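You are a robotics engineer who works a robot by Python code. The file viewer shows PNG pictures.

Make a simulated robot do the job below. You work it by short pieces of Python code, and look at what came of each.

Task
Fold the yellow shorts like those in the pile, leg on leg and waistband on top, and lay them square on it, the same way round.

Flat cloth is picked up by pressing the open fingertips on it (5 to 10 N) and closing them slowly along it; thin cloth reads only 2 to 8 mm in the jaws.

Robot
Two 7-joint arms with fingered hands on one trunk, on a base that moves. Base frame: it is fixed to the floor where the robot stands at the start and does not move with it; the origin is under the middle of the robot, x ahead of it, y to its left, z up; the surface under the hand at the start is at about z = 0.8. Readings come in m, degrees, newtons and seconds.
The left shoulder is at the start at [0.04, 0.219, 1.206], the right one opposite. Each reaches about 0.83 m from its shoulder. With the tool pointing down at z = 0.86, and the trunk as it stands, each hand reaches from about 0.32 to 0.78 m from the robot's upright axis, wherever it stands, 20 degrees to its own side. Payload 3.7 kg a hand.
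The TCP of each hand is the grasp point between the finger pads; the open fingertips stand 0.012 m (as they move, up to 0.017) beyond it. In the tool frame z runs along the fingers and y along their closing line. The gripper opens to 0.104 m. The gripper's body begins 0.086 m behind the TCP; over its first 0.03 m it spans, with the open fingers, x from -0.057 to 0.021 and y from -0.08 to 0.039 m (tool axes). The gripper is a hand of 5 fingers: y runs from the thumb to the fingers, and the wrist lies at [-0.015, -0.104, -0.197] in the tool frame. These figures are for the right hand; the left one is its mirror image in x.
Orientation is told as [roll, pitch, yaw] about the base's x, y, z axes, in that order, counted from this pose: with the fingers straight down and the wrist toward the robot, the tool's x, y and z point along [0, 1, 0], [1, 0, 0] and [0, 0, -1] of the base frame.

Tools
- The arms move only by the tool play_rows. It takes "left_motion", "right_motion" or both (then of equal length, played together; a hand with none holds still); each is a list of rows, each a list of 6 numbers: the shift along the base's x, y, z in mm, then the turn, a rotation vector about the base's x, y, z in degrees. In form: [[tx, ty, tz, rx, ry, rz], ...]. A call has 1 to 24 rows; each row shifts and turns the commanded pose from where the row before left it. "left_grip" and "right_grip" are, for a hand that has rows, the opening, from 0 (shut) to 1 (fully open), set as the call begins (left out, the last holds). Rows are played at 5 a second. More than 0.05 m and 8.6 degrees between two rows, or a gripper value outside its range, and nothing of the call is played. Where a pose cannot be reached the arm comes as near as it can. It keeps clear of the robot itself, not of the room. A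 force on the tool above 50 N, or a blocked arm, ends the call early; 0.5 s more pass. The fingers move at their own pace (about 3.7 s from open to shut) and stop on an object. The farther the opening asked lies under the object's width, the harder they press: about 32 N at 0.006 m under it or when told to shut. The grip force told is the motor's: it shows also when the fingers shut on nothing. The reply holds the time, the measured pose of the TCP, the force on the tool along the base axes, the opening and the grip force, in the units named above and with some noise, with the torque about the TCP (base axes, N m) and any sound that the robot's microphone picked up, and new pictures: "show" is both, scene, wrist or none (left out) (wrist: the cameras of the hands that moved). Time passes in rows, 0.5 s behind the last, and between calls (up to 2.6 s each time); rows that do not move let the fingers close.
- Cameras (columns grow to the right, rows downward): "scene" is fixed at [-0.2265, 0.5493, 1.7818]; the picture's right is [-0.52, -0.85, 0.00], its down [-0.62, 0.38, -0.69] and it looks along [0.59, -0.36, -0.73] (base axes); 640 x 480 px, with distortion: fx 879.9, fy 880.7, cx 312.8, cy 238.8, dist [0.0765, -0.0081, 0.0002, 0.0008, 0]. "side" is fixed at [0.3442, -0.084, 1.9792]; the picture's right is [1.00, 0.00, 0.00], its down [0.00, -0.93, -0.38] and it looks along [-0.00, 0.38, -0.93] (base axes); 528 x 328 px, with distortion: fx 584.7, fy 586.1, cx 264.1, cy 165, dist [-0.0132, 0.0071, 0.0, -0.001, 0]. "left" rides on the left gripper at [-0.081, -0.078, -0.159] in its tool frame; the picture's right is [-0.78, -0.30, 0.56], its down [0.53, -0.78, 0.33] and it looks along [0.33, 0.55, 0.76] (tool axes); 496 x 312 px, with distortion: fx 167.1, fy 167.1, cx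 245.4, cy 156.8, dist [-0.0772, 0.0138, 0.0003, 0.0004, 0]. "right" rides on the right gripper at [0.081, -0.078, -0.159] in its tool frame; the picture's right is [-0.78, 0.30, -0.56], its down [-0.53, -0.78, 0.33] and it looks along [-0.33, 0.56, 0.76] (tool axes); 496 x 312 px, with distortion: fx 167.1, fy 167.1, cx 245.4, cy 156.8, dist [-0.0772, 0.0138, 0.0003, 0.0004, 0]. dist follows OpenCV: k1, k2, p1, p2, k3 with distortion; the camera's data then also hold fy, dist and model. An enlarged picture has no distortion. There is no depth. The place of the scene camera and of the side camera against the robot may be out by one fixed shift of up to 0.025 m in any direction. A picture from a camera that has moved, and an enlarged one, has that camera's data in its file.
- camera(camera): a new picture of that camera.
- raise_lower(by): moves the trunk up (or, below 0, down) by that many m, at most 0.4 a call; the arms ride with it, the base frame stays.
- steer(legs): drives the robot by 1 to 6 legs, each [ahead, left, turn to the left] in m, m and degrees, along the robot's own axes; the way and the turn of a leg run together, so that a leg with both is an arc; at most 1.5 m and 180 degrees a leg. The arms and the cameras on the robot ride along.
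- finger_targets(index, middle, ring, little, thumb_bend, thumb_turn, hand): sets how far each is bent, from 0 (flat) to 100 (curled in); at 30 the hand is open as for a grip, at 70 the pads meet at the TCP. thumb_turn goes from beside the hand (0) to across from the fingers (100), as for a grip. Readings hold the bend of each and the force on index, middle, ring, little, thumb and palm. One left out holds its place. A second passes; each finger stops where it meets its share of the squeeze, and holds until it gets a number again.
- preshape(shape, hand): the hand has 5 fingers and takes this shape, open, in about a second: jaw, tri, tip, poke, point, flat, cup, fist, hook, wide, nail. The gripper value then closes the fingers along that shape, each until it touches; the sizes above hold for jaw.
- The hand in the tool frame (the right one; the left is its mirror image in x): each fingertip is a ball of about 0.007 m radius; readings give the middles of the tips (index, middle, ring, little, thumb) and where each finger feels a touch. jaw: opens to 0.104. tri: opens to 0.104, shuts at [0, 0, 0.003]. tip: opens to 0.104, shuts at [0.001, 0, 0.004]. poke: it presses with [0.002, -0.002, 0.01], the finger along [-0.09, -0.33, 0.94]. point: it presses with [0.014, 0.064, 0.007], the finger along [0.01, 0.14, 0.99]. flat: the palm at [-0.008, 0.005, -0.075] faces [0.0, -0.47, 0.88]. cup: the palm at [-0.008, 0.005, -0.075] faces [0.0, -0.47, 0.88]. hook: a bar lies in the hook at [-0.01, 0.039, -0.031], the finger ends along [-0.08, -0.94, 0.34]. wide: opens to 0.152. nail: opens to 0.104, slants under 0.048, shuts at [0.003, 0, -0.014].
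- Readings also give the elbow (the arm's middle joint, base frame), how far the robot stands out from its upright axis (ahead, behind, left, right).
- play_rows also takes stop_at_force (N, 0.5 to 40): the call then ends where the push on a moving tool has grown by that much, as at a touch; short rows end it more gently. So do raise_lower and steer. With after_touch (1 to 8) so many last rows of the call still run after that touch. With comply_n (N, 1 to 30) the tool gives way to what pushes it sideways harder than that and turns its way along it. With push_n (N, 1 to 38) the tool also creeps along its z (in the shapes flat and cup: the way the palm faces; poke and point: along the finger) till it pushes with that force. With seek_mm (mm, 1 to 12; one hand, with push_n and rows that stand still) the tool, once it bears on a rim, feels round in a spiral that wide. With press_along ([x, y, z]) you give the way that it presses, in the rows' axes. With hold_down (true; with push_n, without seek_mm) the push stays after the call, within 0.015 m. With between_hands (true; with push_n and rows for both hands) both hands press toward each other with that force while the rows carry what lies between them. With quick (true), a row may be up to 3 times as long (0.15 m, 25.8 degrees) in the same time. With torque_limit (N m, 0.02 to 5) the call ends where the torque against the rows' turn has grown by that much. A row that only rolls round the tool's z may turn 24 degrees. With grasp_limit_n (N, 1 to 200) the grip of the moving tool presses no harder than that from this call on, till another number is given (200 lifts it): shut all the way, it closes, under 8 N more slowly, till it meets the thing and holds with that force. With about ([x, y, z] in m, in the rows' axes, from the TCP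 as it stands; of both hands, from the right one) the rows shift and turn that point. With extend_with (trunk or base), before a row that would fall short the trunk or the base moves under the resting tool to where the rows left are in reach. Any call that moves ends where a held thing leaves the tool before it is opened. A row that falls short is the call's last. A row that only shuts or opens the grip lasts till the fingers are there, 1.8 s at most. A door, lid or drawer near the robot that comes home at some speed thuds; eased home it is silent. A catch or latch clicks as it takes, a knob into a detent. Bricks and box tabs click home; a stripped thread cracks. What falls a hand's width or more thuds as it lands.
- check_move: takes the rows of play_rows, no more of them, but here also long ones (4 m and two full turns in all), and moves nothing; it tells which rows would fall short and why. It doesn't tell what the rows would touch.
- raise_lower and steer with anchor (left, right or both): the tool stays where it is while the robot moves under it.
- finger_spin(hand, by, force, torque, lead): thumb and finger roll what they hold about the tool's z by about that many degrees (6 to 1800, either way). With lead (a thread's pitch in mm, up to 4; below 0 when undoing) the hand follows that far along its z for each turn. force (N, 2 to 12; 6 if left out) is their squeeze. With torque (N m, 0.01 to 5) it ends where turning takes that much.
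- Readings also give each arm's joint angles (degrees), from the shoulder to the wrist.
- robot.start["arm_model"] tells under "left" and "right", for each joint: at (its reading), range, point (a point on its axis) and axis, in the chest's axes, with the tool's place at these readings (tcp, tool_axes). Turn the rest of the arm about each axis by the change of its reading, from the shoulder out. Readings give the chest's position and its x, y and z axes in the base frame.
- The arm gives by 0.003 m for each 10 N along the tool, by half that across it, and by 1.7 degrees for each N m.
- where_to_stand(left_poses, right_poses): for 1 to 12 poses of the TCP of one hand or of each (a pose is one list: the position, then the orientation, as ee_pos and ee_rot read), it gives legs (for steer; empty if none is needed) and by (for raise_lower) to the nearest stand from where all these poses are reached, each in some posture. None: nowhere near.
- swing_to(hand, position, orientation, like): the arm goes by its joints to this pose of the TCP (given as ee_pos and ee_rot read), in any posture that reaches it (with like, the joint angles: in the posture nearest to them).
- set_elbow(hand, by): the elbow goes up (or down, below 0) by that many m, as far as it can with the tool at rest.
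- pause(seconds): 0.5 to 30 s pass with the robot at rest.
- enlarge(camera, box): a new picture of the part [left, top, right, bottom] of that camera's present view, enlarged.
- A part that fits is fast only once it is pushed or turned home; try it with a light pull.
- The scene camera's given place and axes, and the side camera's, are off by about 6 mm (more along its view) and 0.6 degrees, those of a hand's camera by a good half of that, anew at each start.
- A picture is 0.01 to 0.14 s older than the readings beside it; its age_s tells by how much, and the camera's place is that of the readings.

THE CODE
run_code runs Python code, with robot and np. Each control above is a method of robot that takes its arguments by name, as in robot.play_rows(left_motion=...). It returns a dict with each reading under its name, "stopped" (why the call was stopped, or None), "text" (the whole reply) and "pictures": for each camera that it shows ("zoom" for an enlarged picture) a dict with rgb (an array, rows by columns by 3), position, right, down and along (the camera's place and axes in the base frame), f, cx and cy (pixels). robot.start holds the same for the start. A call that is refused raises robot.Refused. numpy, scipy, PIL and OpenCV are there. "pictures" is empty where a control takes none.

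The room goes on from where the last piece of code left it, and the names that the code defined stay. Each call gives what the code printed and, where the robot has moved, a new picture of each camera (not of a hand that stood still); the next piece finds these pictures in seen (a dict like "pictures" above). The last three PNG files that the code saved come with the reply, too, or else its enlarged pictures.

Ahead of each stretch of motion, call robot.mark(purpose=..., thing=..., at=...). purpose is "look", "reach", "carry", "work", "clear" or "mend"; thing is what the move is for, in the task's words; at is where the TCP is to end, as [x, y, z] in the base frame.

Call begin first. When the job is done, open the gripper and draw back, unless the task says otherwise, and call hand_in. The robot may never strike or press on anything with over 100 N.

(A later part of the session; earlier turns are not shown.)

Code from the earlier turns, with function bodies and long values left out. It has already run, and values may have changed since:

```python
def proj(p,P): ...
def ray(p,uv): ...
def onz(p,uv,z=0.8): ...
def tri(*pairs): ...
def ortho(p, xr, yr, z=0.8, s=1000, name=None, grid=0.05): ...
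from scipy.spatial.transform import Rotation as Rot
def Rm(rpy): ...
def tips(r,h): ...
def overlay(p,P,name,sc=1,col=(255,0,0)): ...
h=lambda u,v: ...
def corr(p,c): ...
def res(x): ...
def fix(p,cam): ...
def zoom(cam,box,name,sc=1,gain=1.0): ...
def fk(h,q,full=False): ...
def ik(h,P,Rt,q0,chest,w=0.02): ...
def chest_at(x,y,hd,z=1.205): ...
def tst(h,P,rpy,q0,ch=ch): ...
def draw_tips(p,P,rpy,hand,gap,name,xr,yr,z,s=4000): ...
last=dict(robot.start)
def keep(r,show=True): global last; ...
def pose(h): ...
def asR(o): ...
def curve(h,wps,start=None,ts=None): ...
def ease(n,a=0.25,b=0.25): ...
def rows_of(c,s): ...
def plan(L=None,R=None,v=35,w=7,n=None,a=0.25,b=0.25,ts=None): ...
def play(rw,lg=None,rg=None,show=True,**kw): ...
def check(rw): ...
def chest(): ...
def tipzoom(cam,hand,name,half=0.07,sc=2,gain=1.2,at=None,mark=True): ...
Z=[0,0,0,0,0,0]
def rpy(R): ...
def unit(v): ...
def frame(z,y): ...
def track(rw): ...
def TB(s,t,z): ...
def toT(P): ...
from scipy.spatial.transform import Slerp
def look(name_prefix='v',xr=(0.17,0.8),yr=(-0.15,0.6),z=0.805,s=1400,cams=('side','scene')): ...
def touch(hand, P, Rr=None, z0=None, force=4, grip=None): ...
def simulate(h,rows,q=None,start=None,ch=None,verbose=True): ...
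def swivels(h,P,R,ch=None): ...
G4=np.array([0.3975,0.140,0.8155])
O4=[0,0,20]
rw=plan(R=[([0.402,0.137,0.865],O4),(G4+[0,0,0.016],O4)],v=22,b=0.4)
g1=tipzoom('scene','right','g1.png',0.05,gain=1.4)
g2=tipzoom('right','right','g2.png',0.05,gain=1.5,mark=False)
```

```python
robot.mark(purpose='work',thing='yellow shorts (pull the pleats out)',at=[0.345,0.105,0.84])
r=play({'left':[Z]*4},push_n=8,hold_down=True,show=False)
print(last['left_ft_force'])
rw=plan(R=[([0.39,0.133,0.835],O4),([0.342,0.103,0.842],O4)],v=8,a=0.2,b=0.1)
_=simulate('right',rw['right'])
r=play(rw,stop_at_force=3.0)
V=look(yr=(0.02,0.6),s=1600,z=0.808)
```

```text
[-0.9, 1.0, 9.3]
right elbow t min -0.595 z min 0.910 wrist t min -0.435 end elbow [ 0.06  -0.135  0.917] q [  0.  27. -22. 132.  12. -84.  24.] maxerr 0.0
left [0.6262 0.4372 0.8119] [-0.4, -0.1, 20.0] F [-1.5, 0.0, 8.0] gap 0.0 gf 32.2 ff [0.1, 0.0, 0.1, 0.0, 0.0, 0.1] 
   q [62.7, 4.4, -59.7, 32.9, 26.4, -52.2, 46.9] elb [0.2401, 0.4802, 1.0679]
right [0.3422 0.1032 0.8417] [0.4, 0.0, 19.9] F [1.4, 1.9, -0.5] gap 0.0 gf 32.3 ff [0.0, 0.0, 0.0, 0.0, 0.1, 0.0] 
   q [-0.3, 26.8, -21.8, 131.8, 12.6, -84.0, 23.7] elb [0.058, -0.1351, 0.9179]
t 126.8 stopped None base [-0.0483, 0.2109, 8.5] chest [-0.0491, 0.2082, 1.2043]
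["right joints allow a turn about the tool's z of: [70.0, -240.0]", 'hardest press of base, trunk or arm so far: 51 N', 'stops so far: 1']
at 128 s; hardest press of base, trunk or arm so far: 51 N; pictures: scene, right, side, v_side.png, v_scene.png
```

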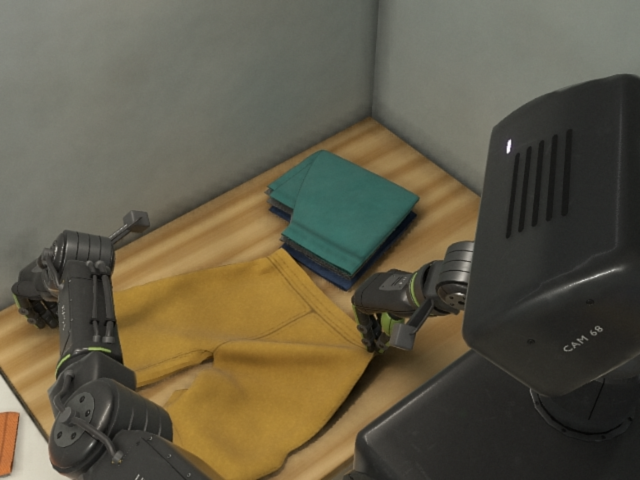

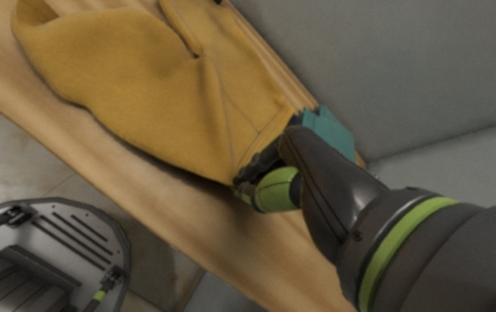

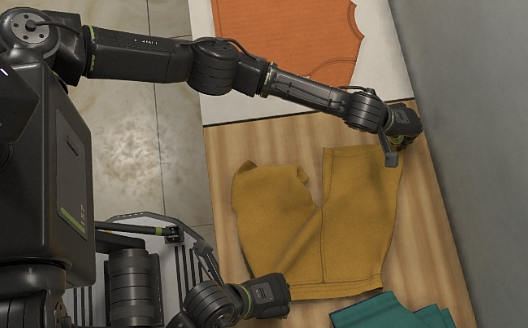

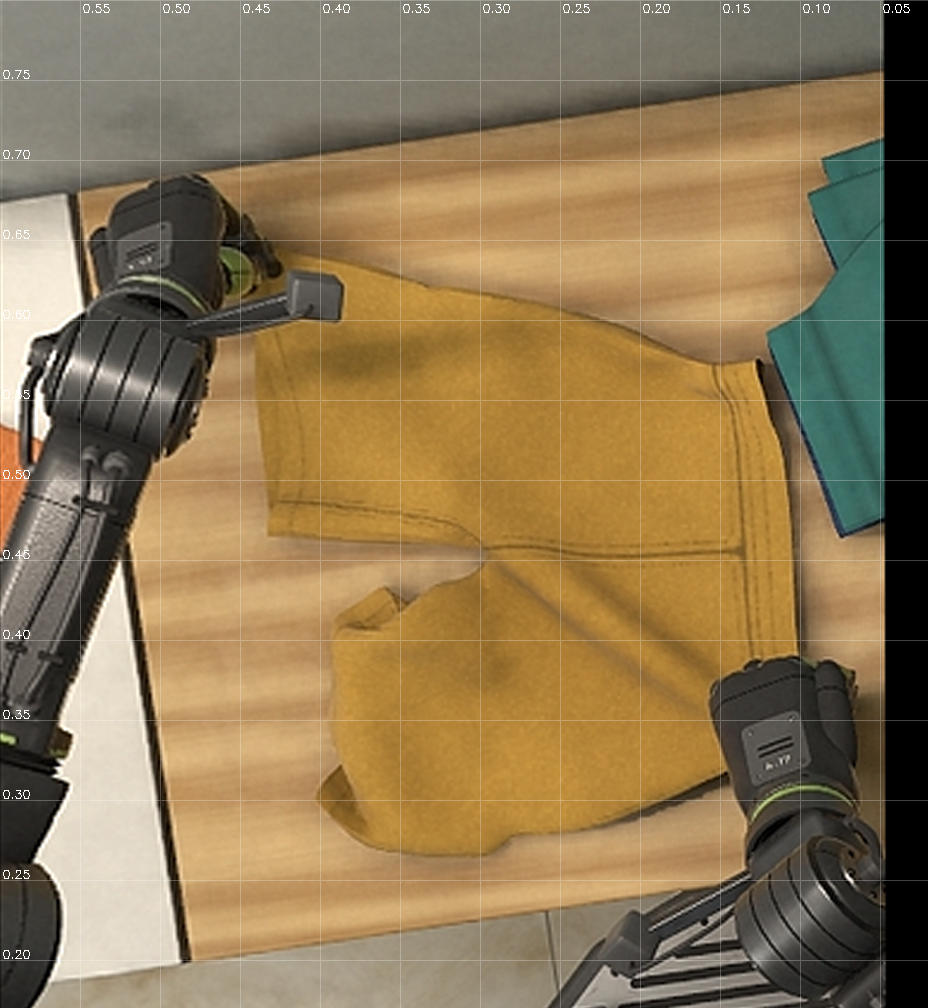

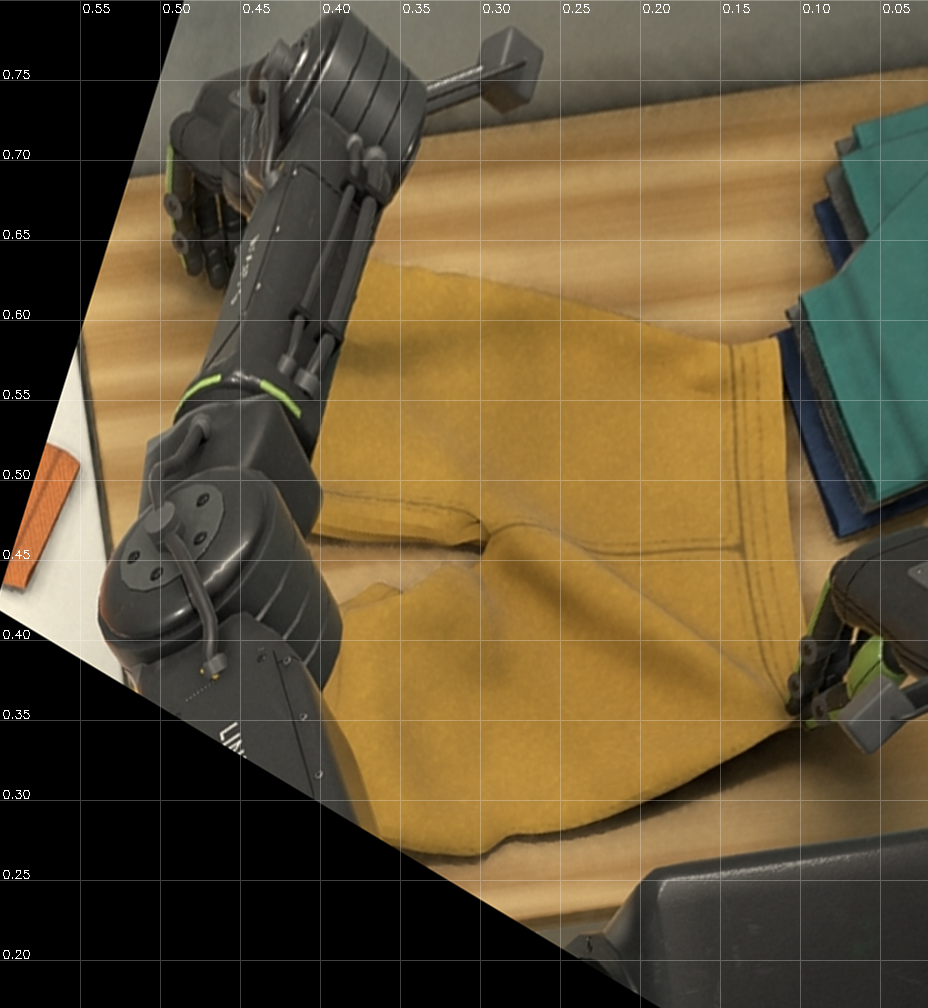

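```python
h1=zoom('side',[222,150,322,225],'h1.png',3,1.4)
h2=zoom('right',[0,0,140,130],'h2.png',3,1.4)
```

```text
at 131 s; hardest press of base, trunk or arm so far: 51 N; pictures: h1.png, h2.png
```

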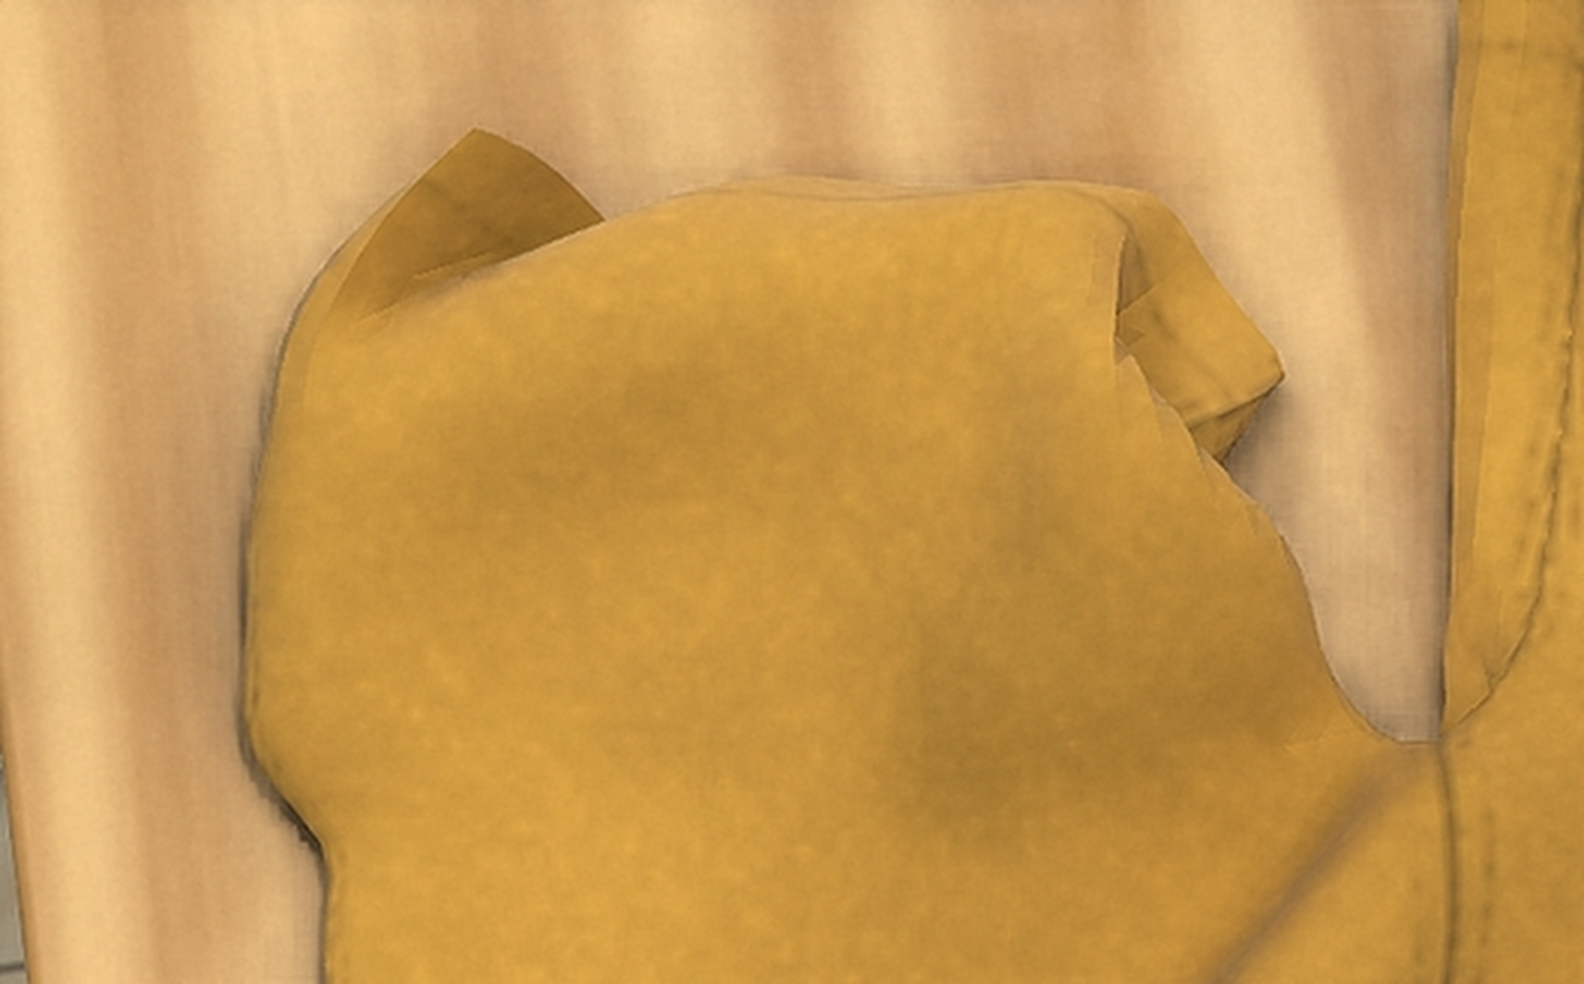

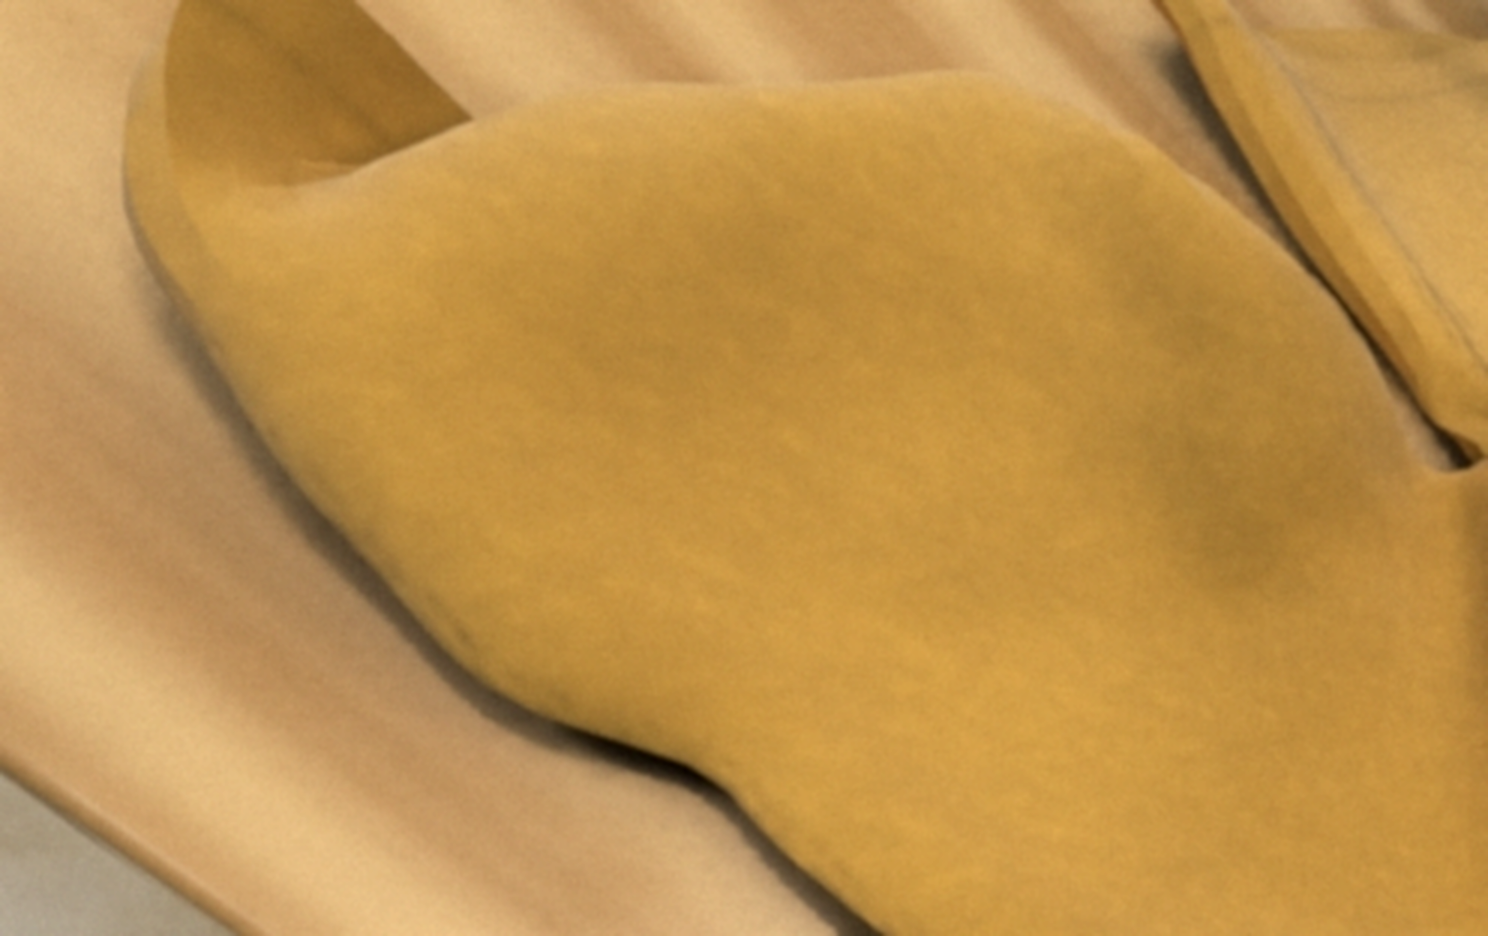

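```python
robot.mark(purpose='reach',thing='outer corner of the near leg of the yellow shorts',at=[0.30,0.385,0.825])
rw=plan(L=[([0.62,0.437,0.85],[0,0,18]),([0.47,0.43,0.915],[0,0,-12]),([0.305,0.405,0.895],[0,0,-45])],v=36,a=0.3)
_=simulate('left',rw['left']); check(rw)
r=play(rw,lg=0.42)
h1=zoom('side',[222,150,322,225],'h1.png',2,1.4)
h3=tipzoom('left','left','h3.png',0.09,at=[0.30,0.385,0.84],gain=1.4)
V=look(yr=(0.02,0.6),s=1600,z=0.806,cams=('side',))
```

```text
left elbow t min -0.009 z min 1.061 wrist t min -0.113 end elbow [0.045 0.707 1.083] q [ 43.  59. -59. 126.  60. -57.   8.] maxerr 0.0
16 rows: every row is in reach
left fingertips at the last pose, as now bent (base frame): [[0.301, 0.398, 0.886], [0.311, 0.414, 0.886], [0.323, 0.426, 0.89], [0.336, 0.434, 0.902], [0.309, 0.402, 0.889]]
left [0.3036 0.4053 0.8905] [-0.1, -0.2, -45.2] F [0.1, -0.3, 0.6] gap 0.0403 gf 0.0 ff [0.1, 0.0, 0.0, 0.0, 0.1, 0.1] 
   q [41.6, 58.7, -59.1, 126.4, 59.3, -56.8, 8.0] elb [0.0449, 0.709, 1.078]
right [0.3422 0.1037 0.8415] [0.3, 0.1, 19.9] F [-0.1, 0.2, -0.2] gap 0.0 gf 31.4 ff [0.1, 0.1, 0.0, 0.0, 0.1, 0.0] 
   q [-0.2, 26.8, -21.8, 131.6, 12.6, -83.9, 23.6] elb [0.0581, -0.1351, 0.9191]
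t 135.6 stopped None base [-0.0483, 0.2109, 8.5] chest [-0.0497, 0.2094, 1.2048]
["left joints allow a turn about the tool's z of: [200.0, -80.0]", 'hardest press of base, trunk or arm so far: 51 N', 'stops so far: 1']
at 136 s; hardest press of base, trunk or arm so far: 51 N; pictures: scene, left, side, h1.png, h3.png, v_side.png
```

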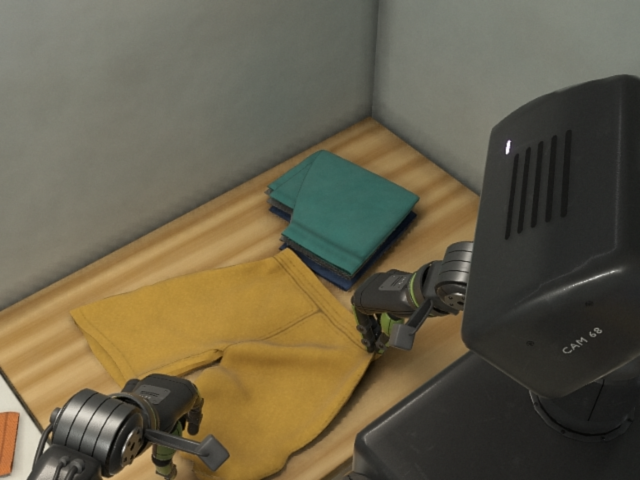

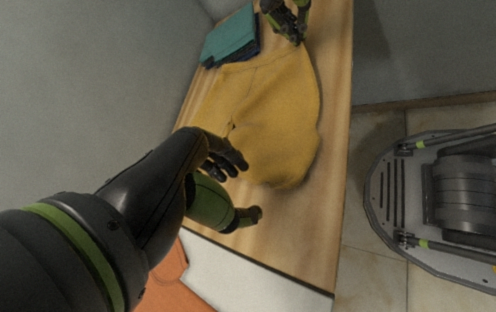

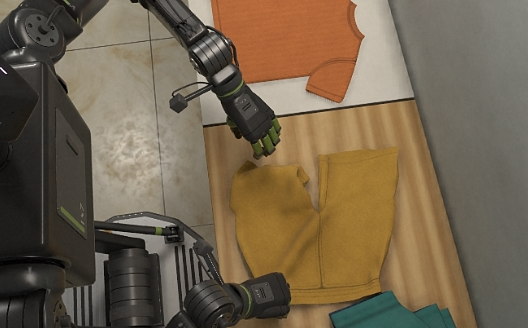

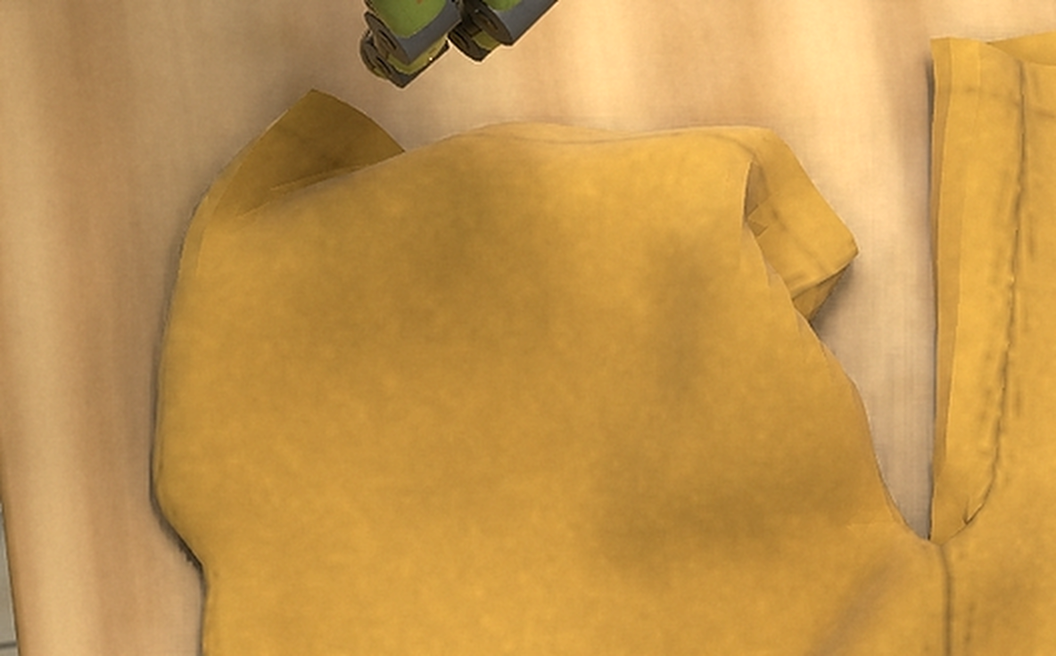

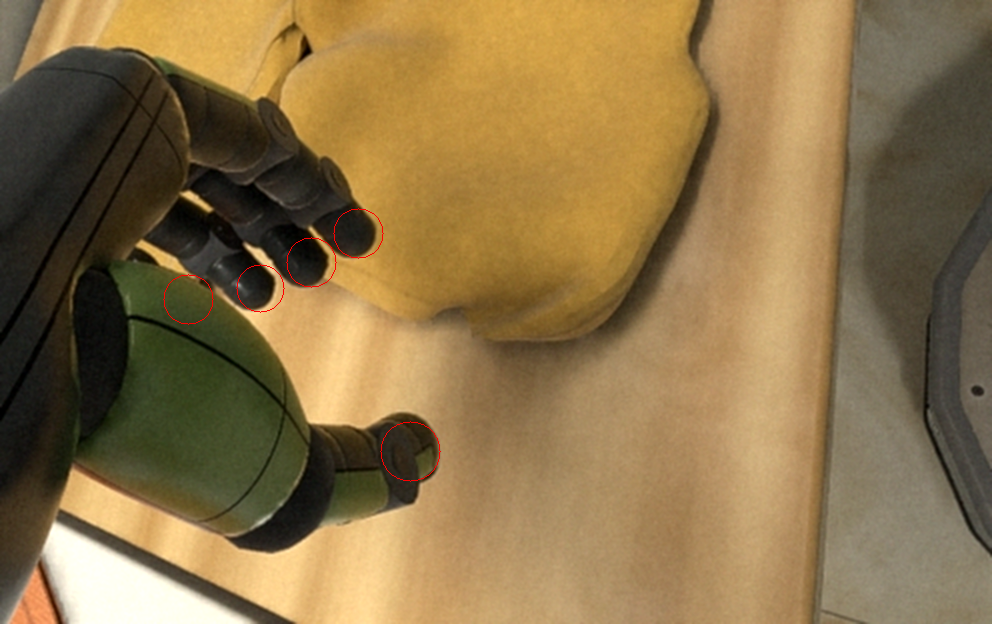

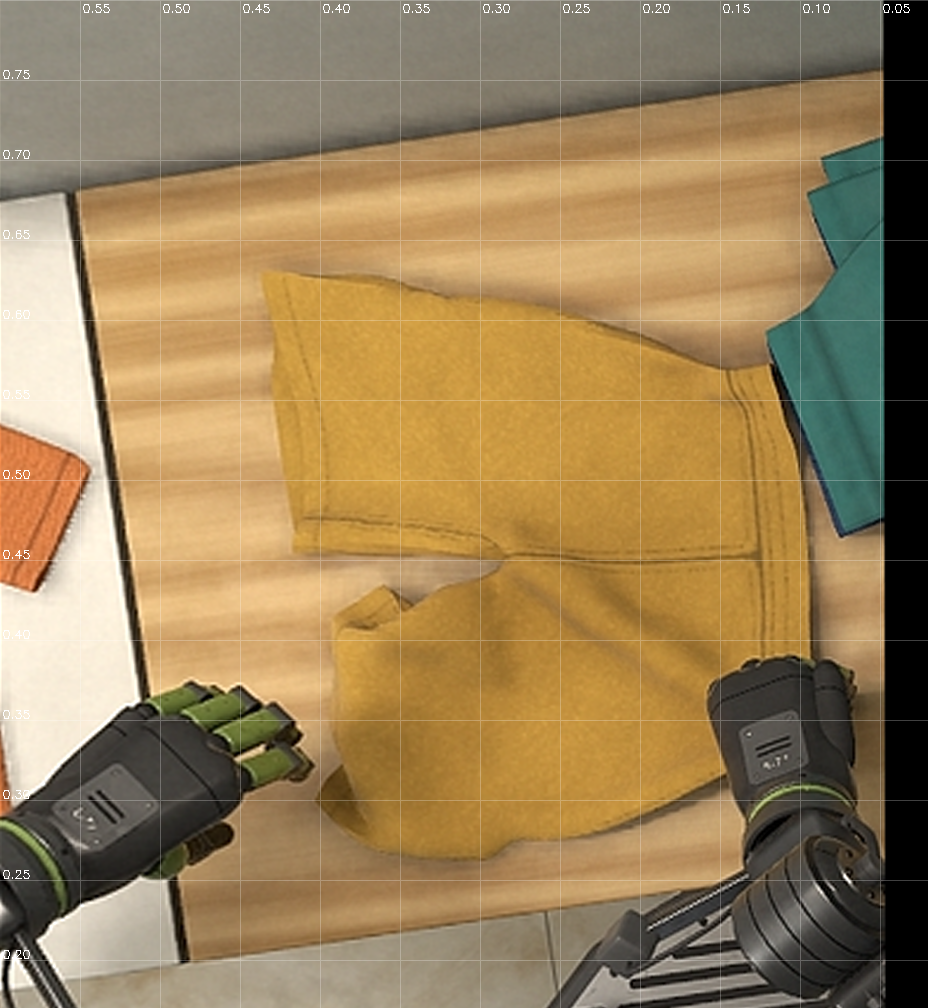

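```python
h4=zoom('left',[240,160,310,205],'h4.png',2,1.5)
print(tri((h1,(313,90)),(h3,(473,333))))
uv,_=proj(h4,onz(h1,[(313,90)],0.81).tolist()+onz(h1,[(313,90)],0.825).tolist()+onz(h1,[(313,90)],0.84).tolist()); print(uv)
```

```text
(array([0.3029, 0.3925, 0.835 ]), [0.0027, 0.0027])
[[538.80937084 490.05184531]
 [495.37669837 409.96066058]
 [448.15281409 322.87836458]]
at 136 s; hardest press of base, trunk or arm so far: 51 N; pictures: h4.png
```

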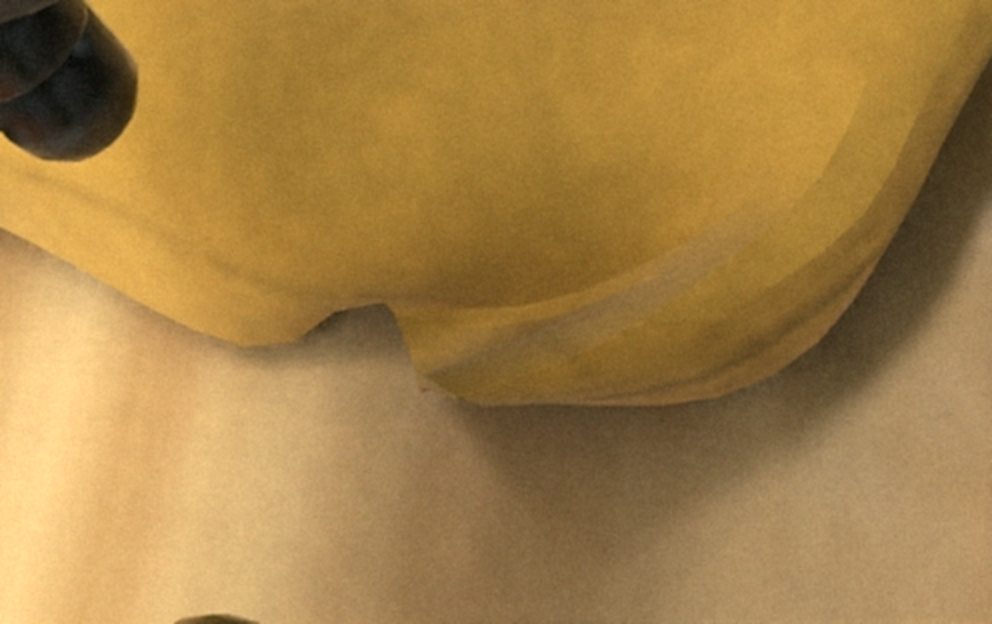

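```python
G5=np.array([0.297,0.389,0.821]); O5=[0,0,-58]
rw=plan(L=[(G5+[0,0.001,0.03],O5),(G5,O5)],v=14,b=0.4)
r=play(rw,lg=0.28,show=False)
h3=tipzoom('left','left','h3.png',0.05,gain=1.5,mark=False)
h1=tipzoom('side','left','h1.png',0.05,gain=1.5,mark=False)
```

```text
at 138 s; hardest press of base, trunk or arm so far: 51 N; pictures: scene, left, side, h3.png, h1.png
```

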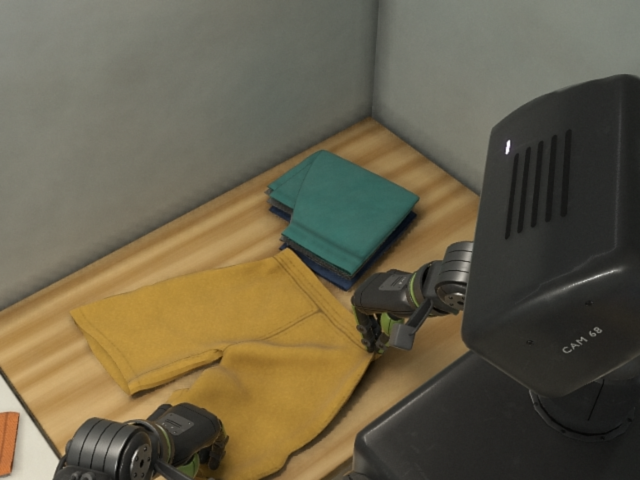

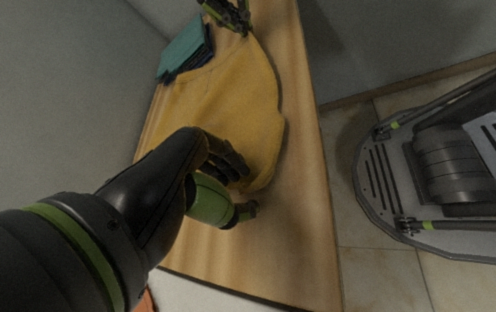

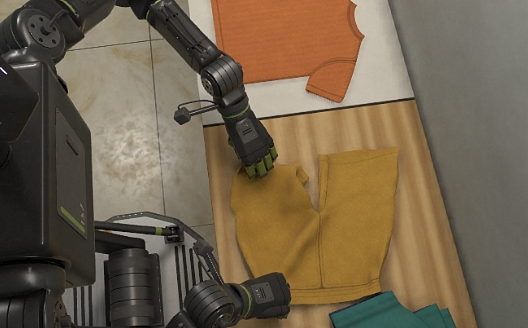

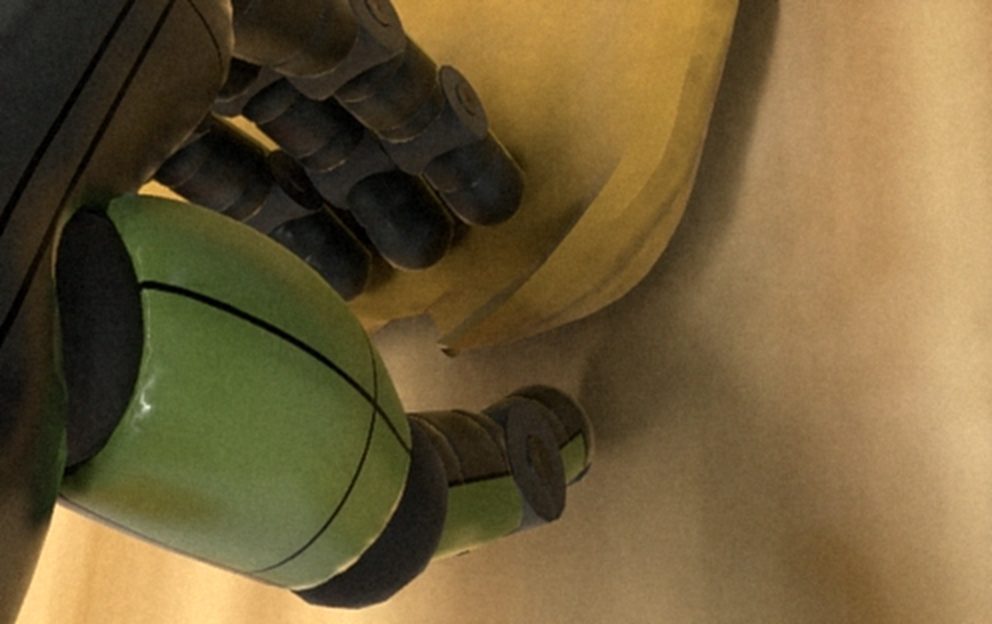

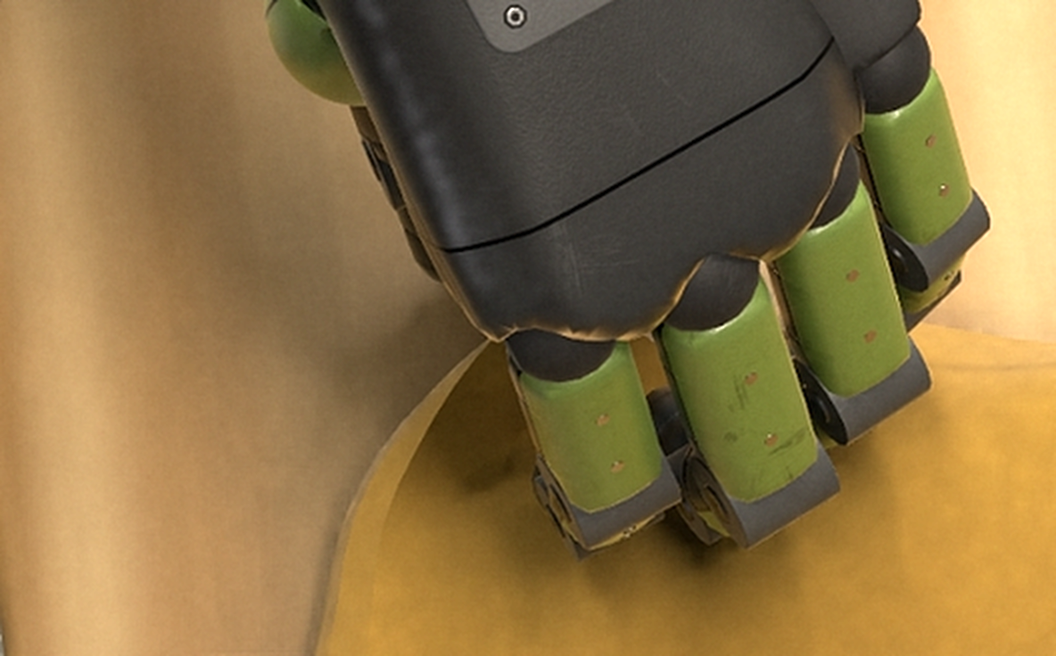

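```python
r=play({'left':[Z]*8},lg=0.0,show=False); print(last['left_fingertips'])
h3=tipzoom('left','left','h3.png',0.05,gain=1.5,mark=False)
Lw=[([0.290,0.400,0.845],[0,0,-52]),([0.272,0.425,0.88],[0,0,-40]),([0.262,0.448,0.905],[0,0,-32])]
Rw=[([0.342,0.108,0.846],[0,0,20]),([0.332,0.133,0.862],[0,0,20]),([0.322,0.157,0.88],[0,0,20])]
rw=plan(L=Lw,R=Rw,n=12,ts=[0,1,2,3])
T=track(rw); print(np.linalg.norm(T['left']-T['right'],axis=1).round(3))
_=simulate('right',rw['right']); _=simulate('left',rw['left']); check(rw)
```

```text
[[-0.0065, 0.0035, 0.0034], [0.0098, 0.0057, 0.0036], [0.0265, -0.0002, 0.0005], [0.0434, 0.0001, -0.0121], [0.0035, -0.0059, 0.0048]]
[0.29  0.291 0.293 0.296 0.298 0.299 0.299 0.299 0.299 0.299 0.298 0.298]
right elbow t min -0.594 z min 0.904 wrist t min -0.435 end elbow [ 0.087 -0.083  0.904] q [  7.  18. -31. 136.   4. -98.  27.] maxerr 0.0
left elbow t min 0.227 z min 1.054 wrist t min -0.007 end elbow [-0.015  0.733  1.119] q [ 34.  72. -54. 137.  52. -54.  24.] maxerr 0.0
12 rows: every row is in reach
left fingertips at the last pose, as now bent (base frame): [[0.262, 0.441, 0.901], [0.272, 0.454, 0.901], [0.276, 0.471, 0.904], [0.286, 0.484, 0.917], [0.259, 0.454, 0.901]]
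right fingertips at the last pose, as now bent (base frame): [[0.324, 0.165, 0.874], [0.327, 0.145, 0.875], [0.331, 0.13, 0.879], [0.339, 0.117, 0.891], [0.317, 0.155, 0.876]]
at 141 s; hardest press of base, trunk or arm so far: 51 N; pictures: scene, left, side, h3.png
```

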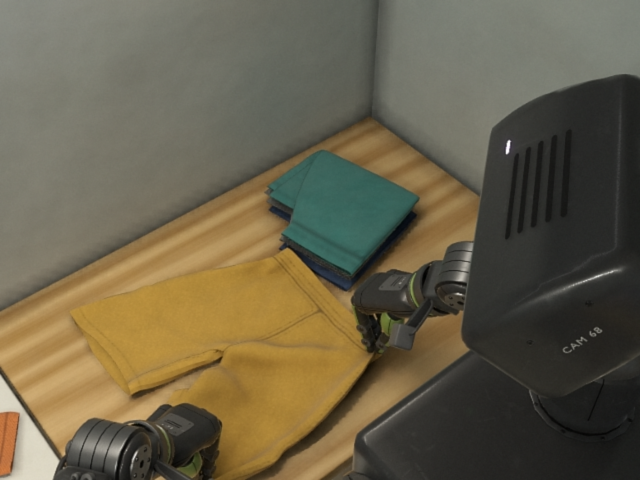

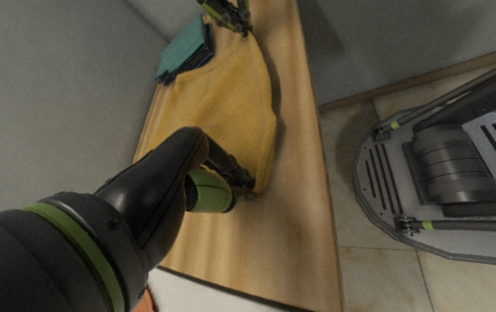

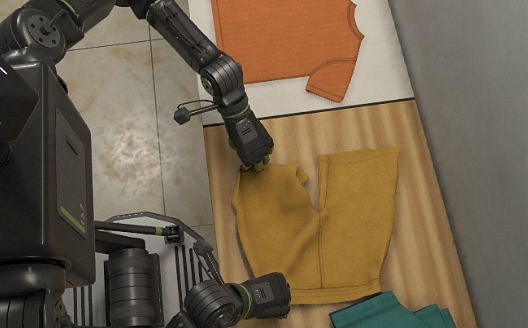

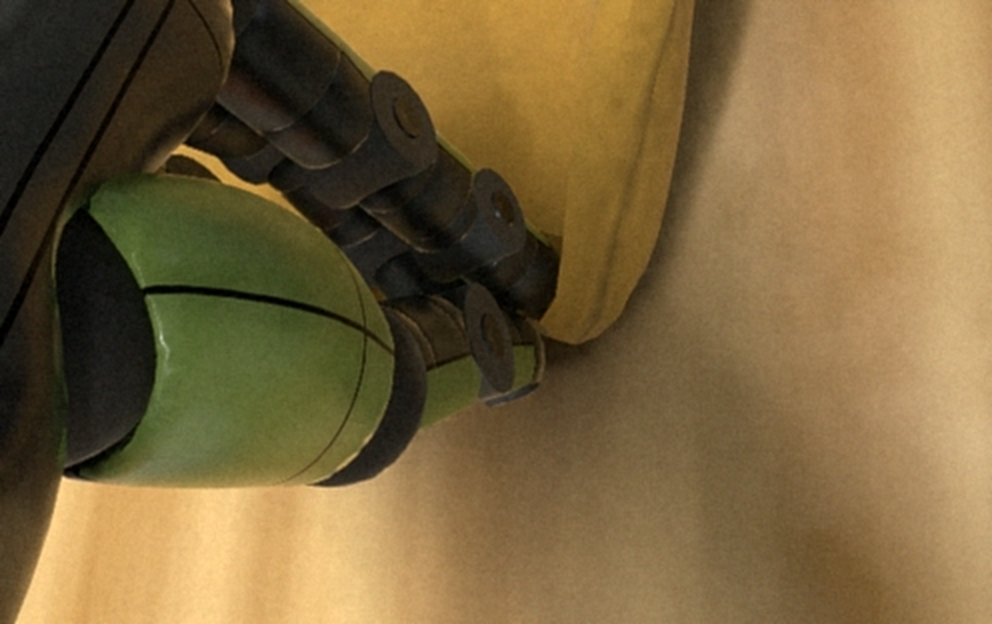

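```python
robot.mark(purpose='work',thing='yellow shorts (fold leg on leg)',at=[0.54,0.17,0.825])
r=play(rw)
V=look(yr=(0.02,0.6),s=1600,z=0.806)
h3=zoom('left',[130,20,340,260],'h3.png',2,1.5)
```

```text
left [0.2621 0.4485 0.9046] [-0.3, 0.0, -31.9] F [0.5, -0.7, -0.3] gap 0.0 gf 32.0 ff [0.0, 0.0, 0.0, 0.0, 0.1, 0.1] 
   q [33.4, 71.8, -53.5, 137.3, 51.6, -54.4, 24.9] elb [-0.0141, 0.7349, 1.117]
right [0.3219 0.1567 0.8794] [-0.1, -0.1, 19.9] F [-0.3, 0.3, -0.1] gap 0.0 gf 32.4 ff [0.1, 0.0, 0.0, 0.0, 0.0, 0.0] 
   q [6.4, 18.3, -30.6, 136.0, 4.3, -97.2, 26.5] elb [0.085, -0.0841, 0.905]
t 144.1 stopped None base [-0.0483, 0.2109, 8.5] chest [-0.05, 0.2099, 1.2048]
["left joints allow a turn about the tool's z of: [220.0, -30.0]", "right joints allow a turn about the tool's z of: [50.0, -250.0]", 'hardest press of base, trunk or arm so far: 51 N', 'stops so far: 1']
at 144 s; hardest press of base, trunk or arm so far: 51 N; pictures: scene, right, left, side, v_side.png, v_scene.png, h3.png
```

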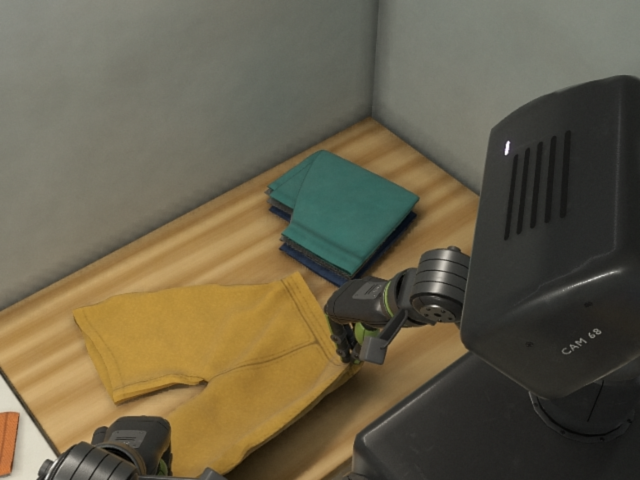

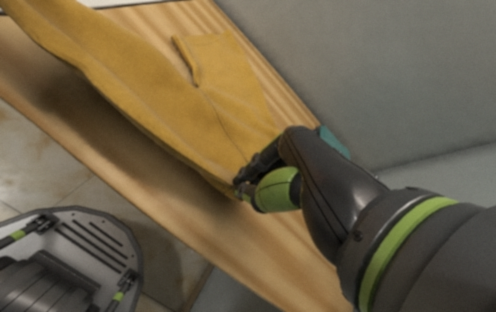

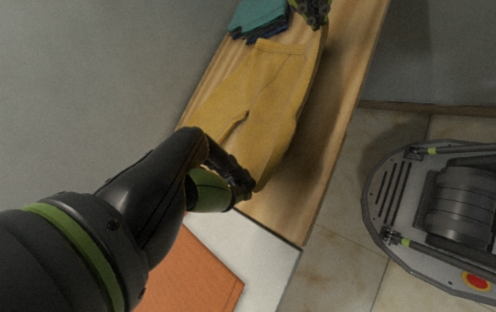

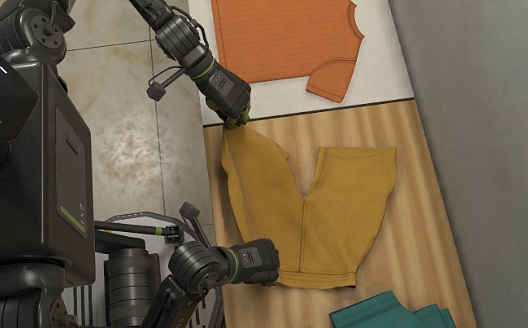

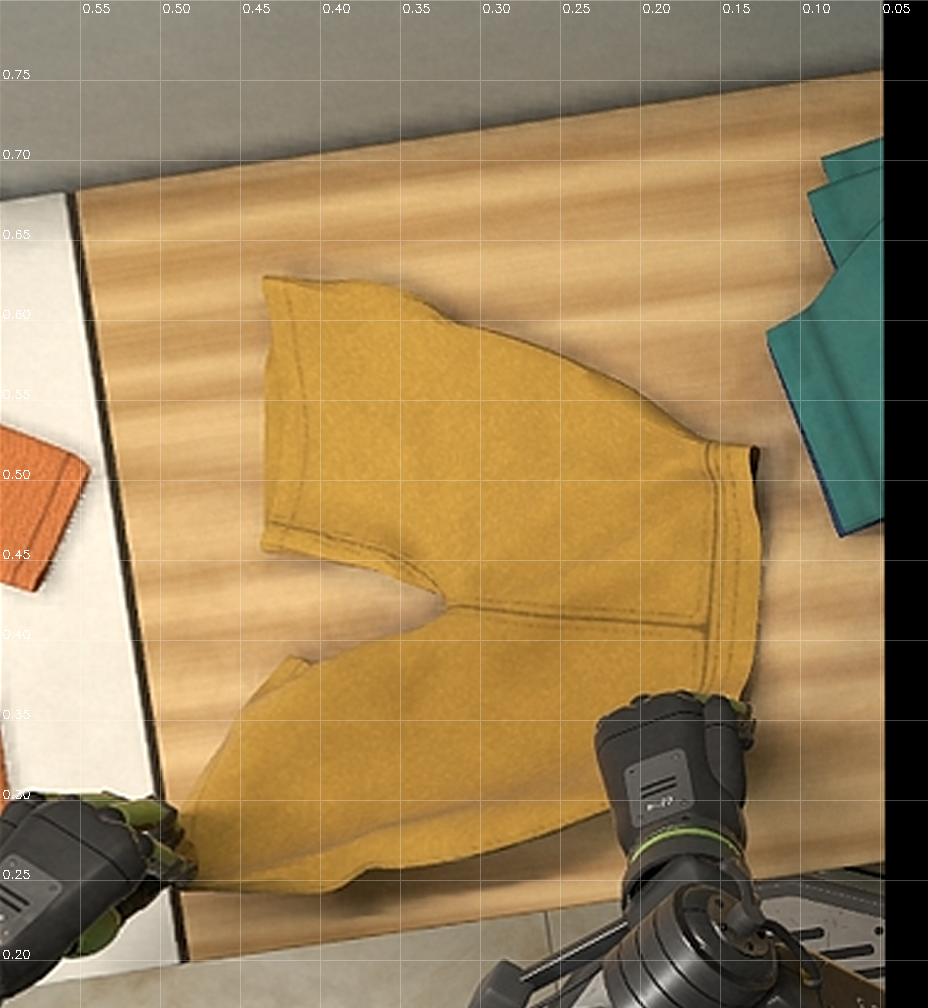

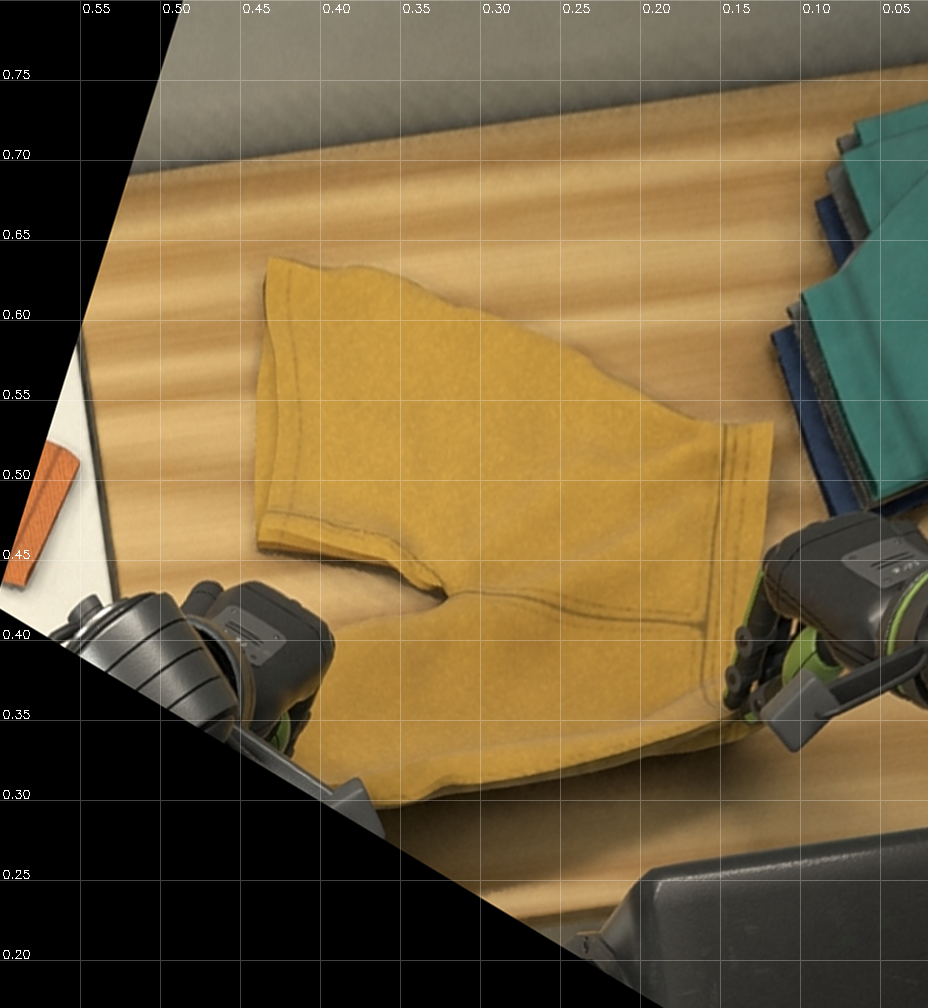

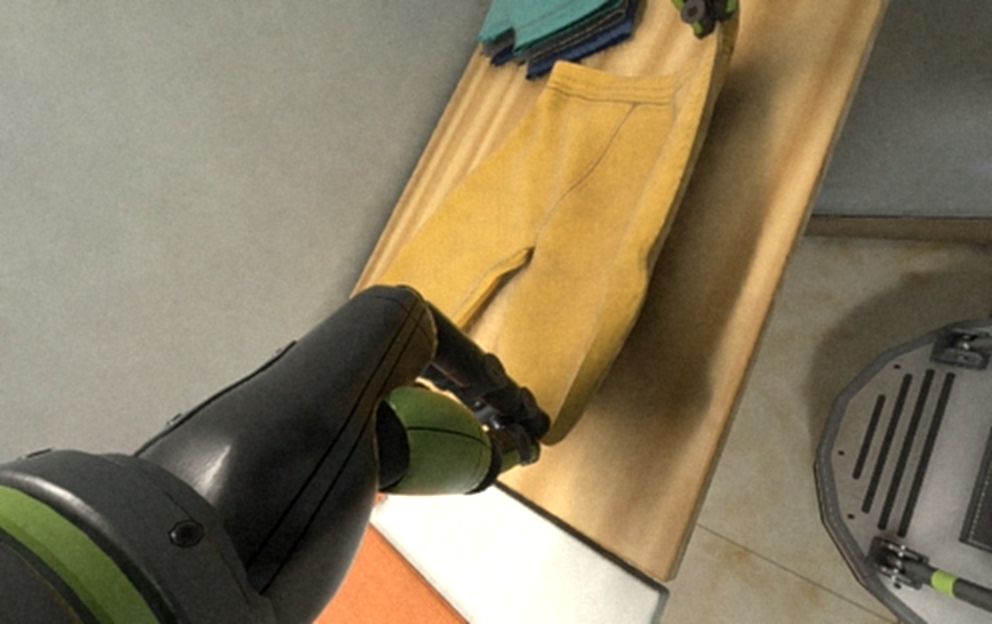

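```python
A0=np.array([0.402,0.125,0.808]); ax=unit([0.023,0.31,0]); nx=np.array([ax[1],-ax[0],0]); ez=np.array([0,0,1.])
def cyl(P): d=np.array(P)-A0; return d@ax,np.hypot(d@nx,d@ez),np.arctan2(d@ez,d@nx)
def arc(h,Pe,Oe,k=8):
    P,R=pose(h); a,b=np.array(cyl(P)),np.array(cyl(Pe)); print(h,a.round(3),b.round(3))
    sl=Slerp([0,1],Rot.from_matrix([R,Rm(Oe)])); W=[]
    for f in np.linspace(0,1,k+1)[1:]:
        u,r_,an=a+(b-a)*f; r_*=1-0.07*np.sin(np.pi*f**1.6)
        W.append((A0+u*ax+r_*(np.cos(an)*nx+np.sin(an)*ez),sl(f).as_matrix()))
    return W
Lw=arc('left',[0.619,0.424,0.832],[0,0,14]); Rw=arc('right',[0.518,0.138,0.832],[-12,8,18])
rw=plan(L=Lw,R=Rw,n=22,a=0.25,b=0.4,ts=np.arange(9))
T=track(rw); print(np.linalg.norm(T['left']-T['right'],axis=1).round(3))
_=simulate('right',rw['right']); _=simulate('left',rw['left']); check(rw)
```

```text
left [0.312 0.19  2.608] [0.314 0.196 0.123]
right [0.026 0.109 2.427] [0.022 0.117 0.206]
[0.299 0.299 0.299 0.299 0.299 0.299 0.299 0.299 0.299 0.299 0.299 0.3
 0.3   0.3   0.301 0.301 0.302 0.302 0.302 0.303 0.303 0.303]
right elbow t min -0.545 z min 0.905 wrist t min -0.380 end elbow [ 0.215 -0.032  0.955] q [ 34.  12. -31.  87.   8. -86.  14.] maxerr 0.0
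left elbow t min 0.006 z min 1.068 wrist t min -0.116 end elbow [0.235 0.497 1.068] q [ 63.   8. -61.  41.  30. -55.  43.] maxerr 0.0
22 rows: every row is in reach
left fingertips at the last pose, as now bent (base frame): [[0.623, 0.418, 0.828], [0.622, 0.435, 0.827], [0.612, 0.45, 0.831], [0.609, 0.465, 0.844], [0.613, 0.426, 0.829]]
right fingertips at the last pose, as now bent (base frame): [[0.52, 0.144, 0.825], [0.523, 0.126, 0.83], [0.526, 0.112, 0.838], [0.535, 0.102, 0.852], [0.513, 0.136, 0.829]]
at 144 s; hardest press of base, trunk or arm so far: 51 N; pictures: scene, side
```

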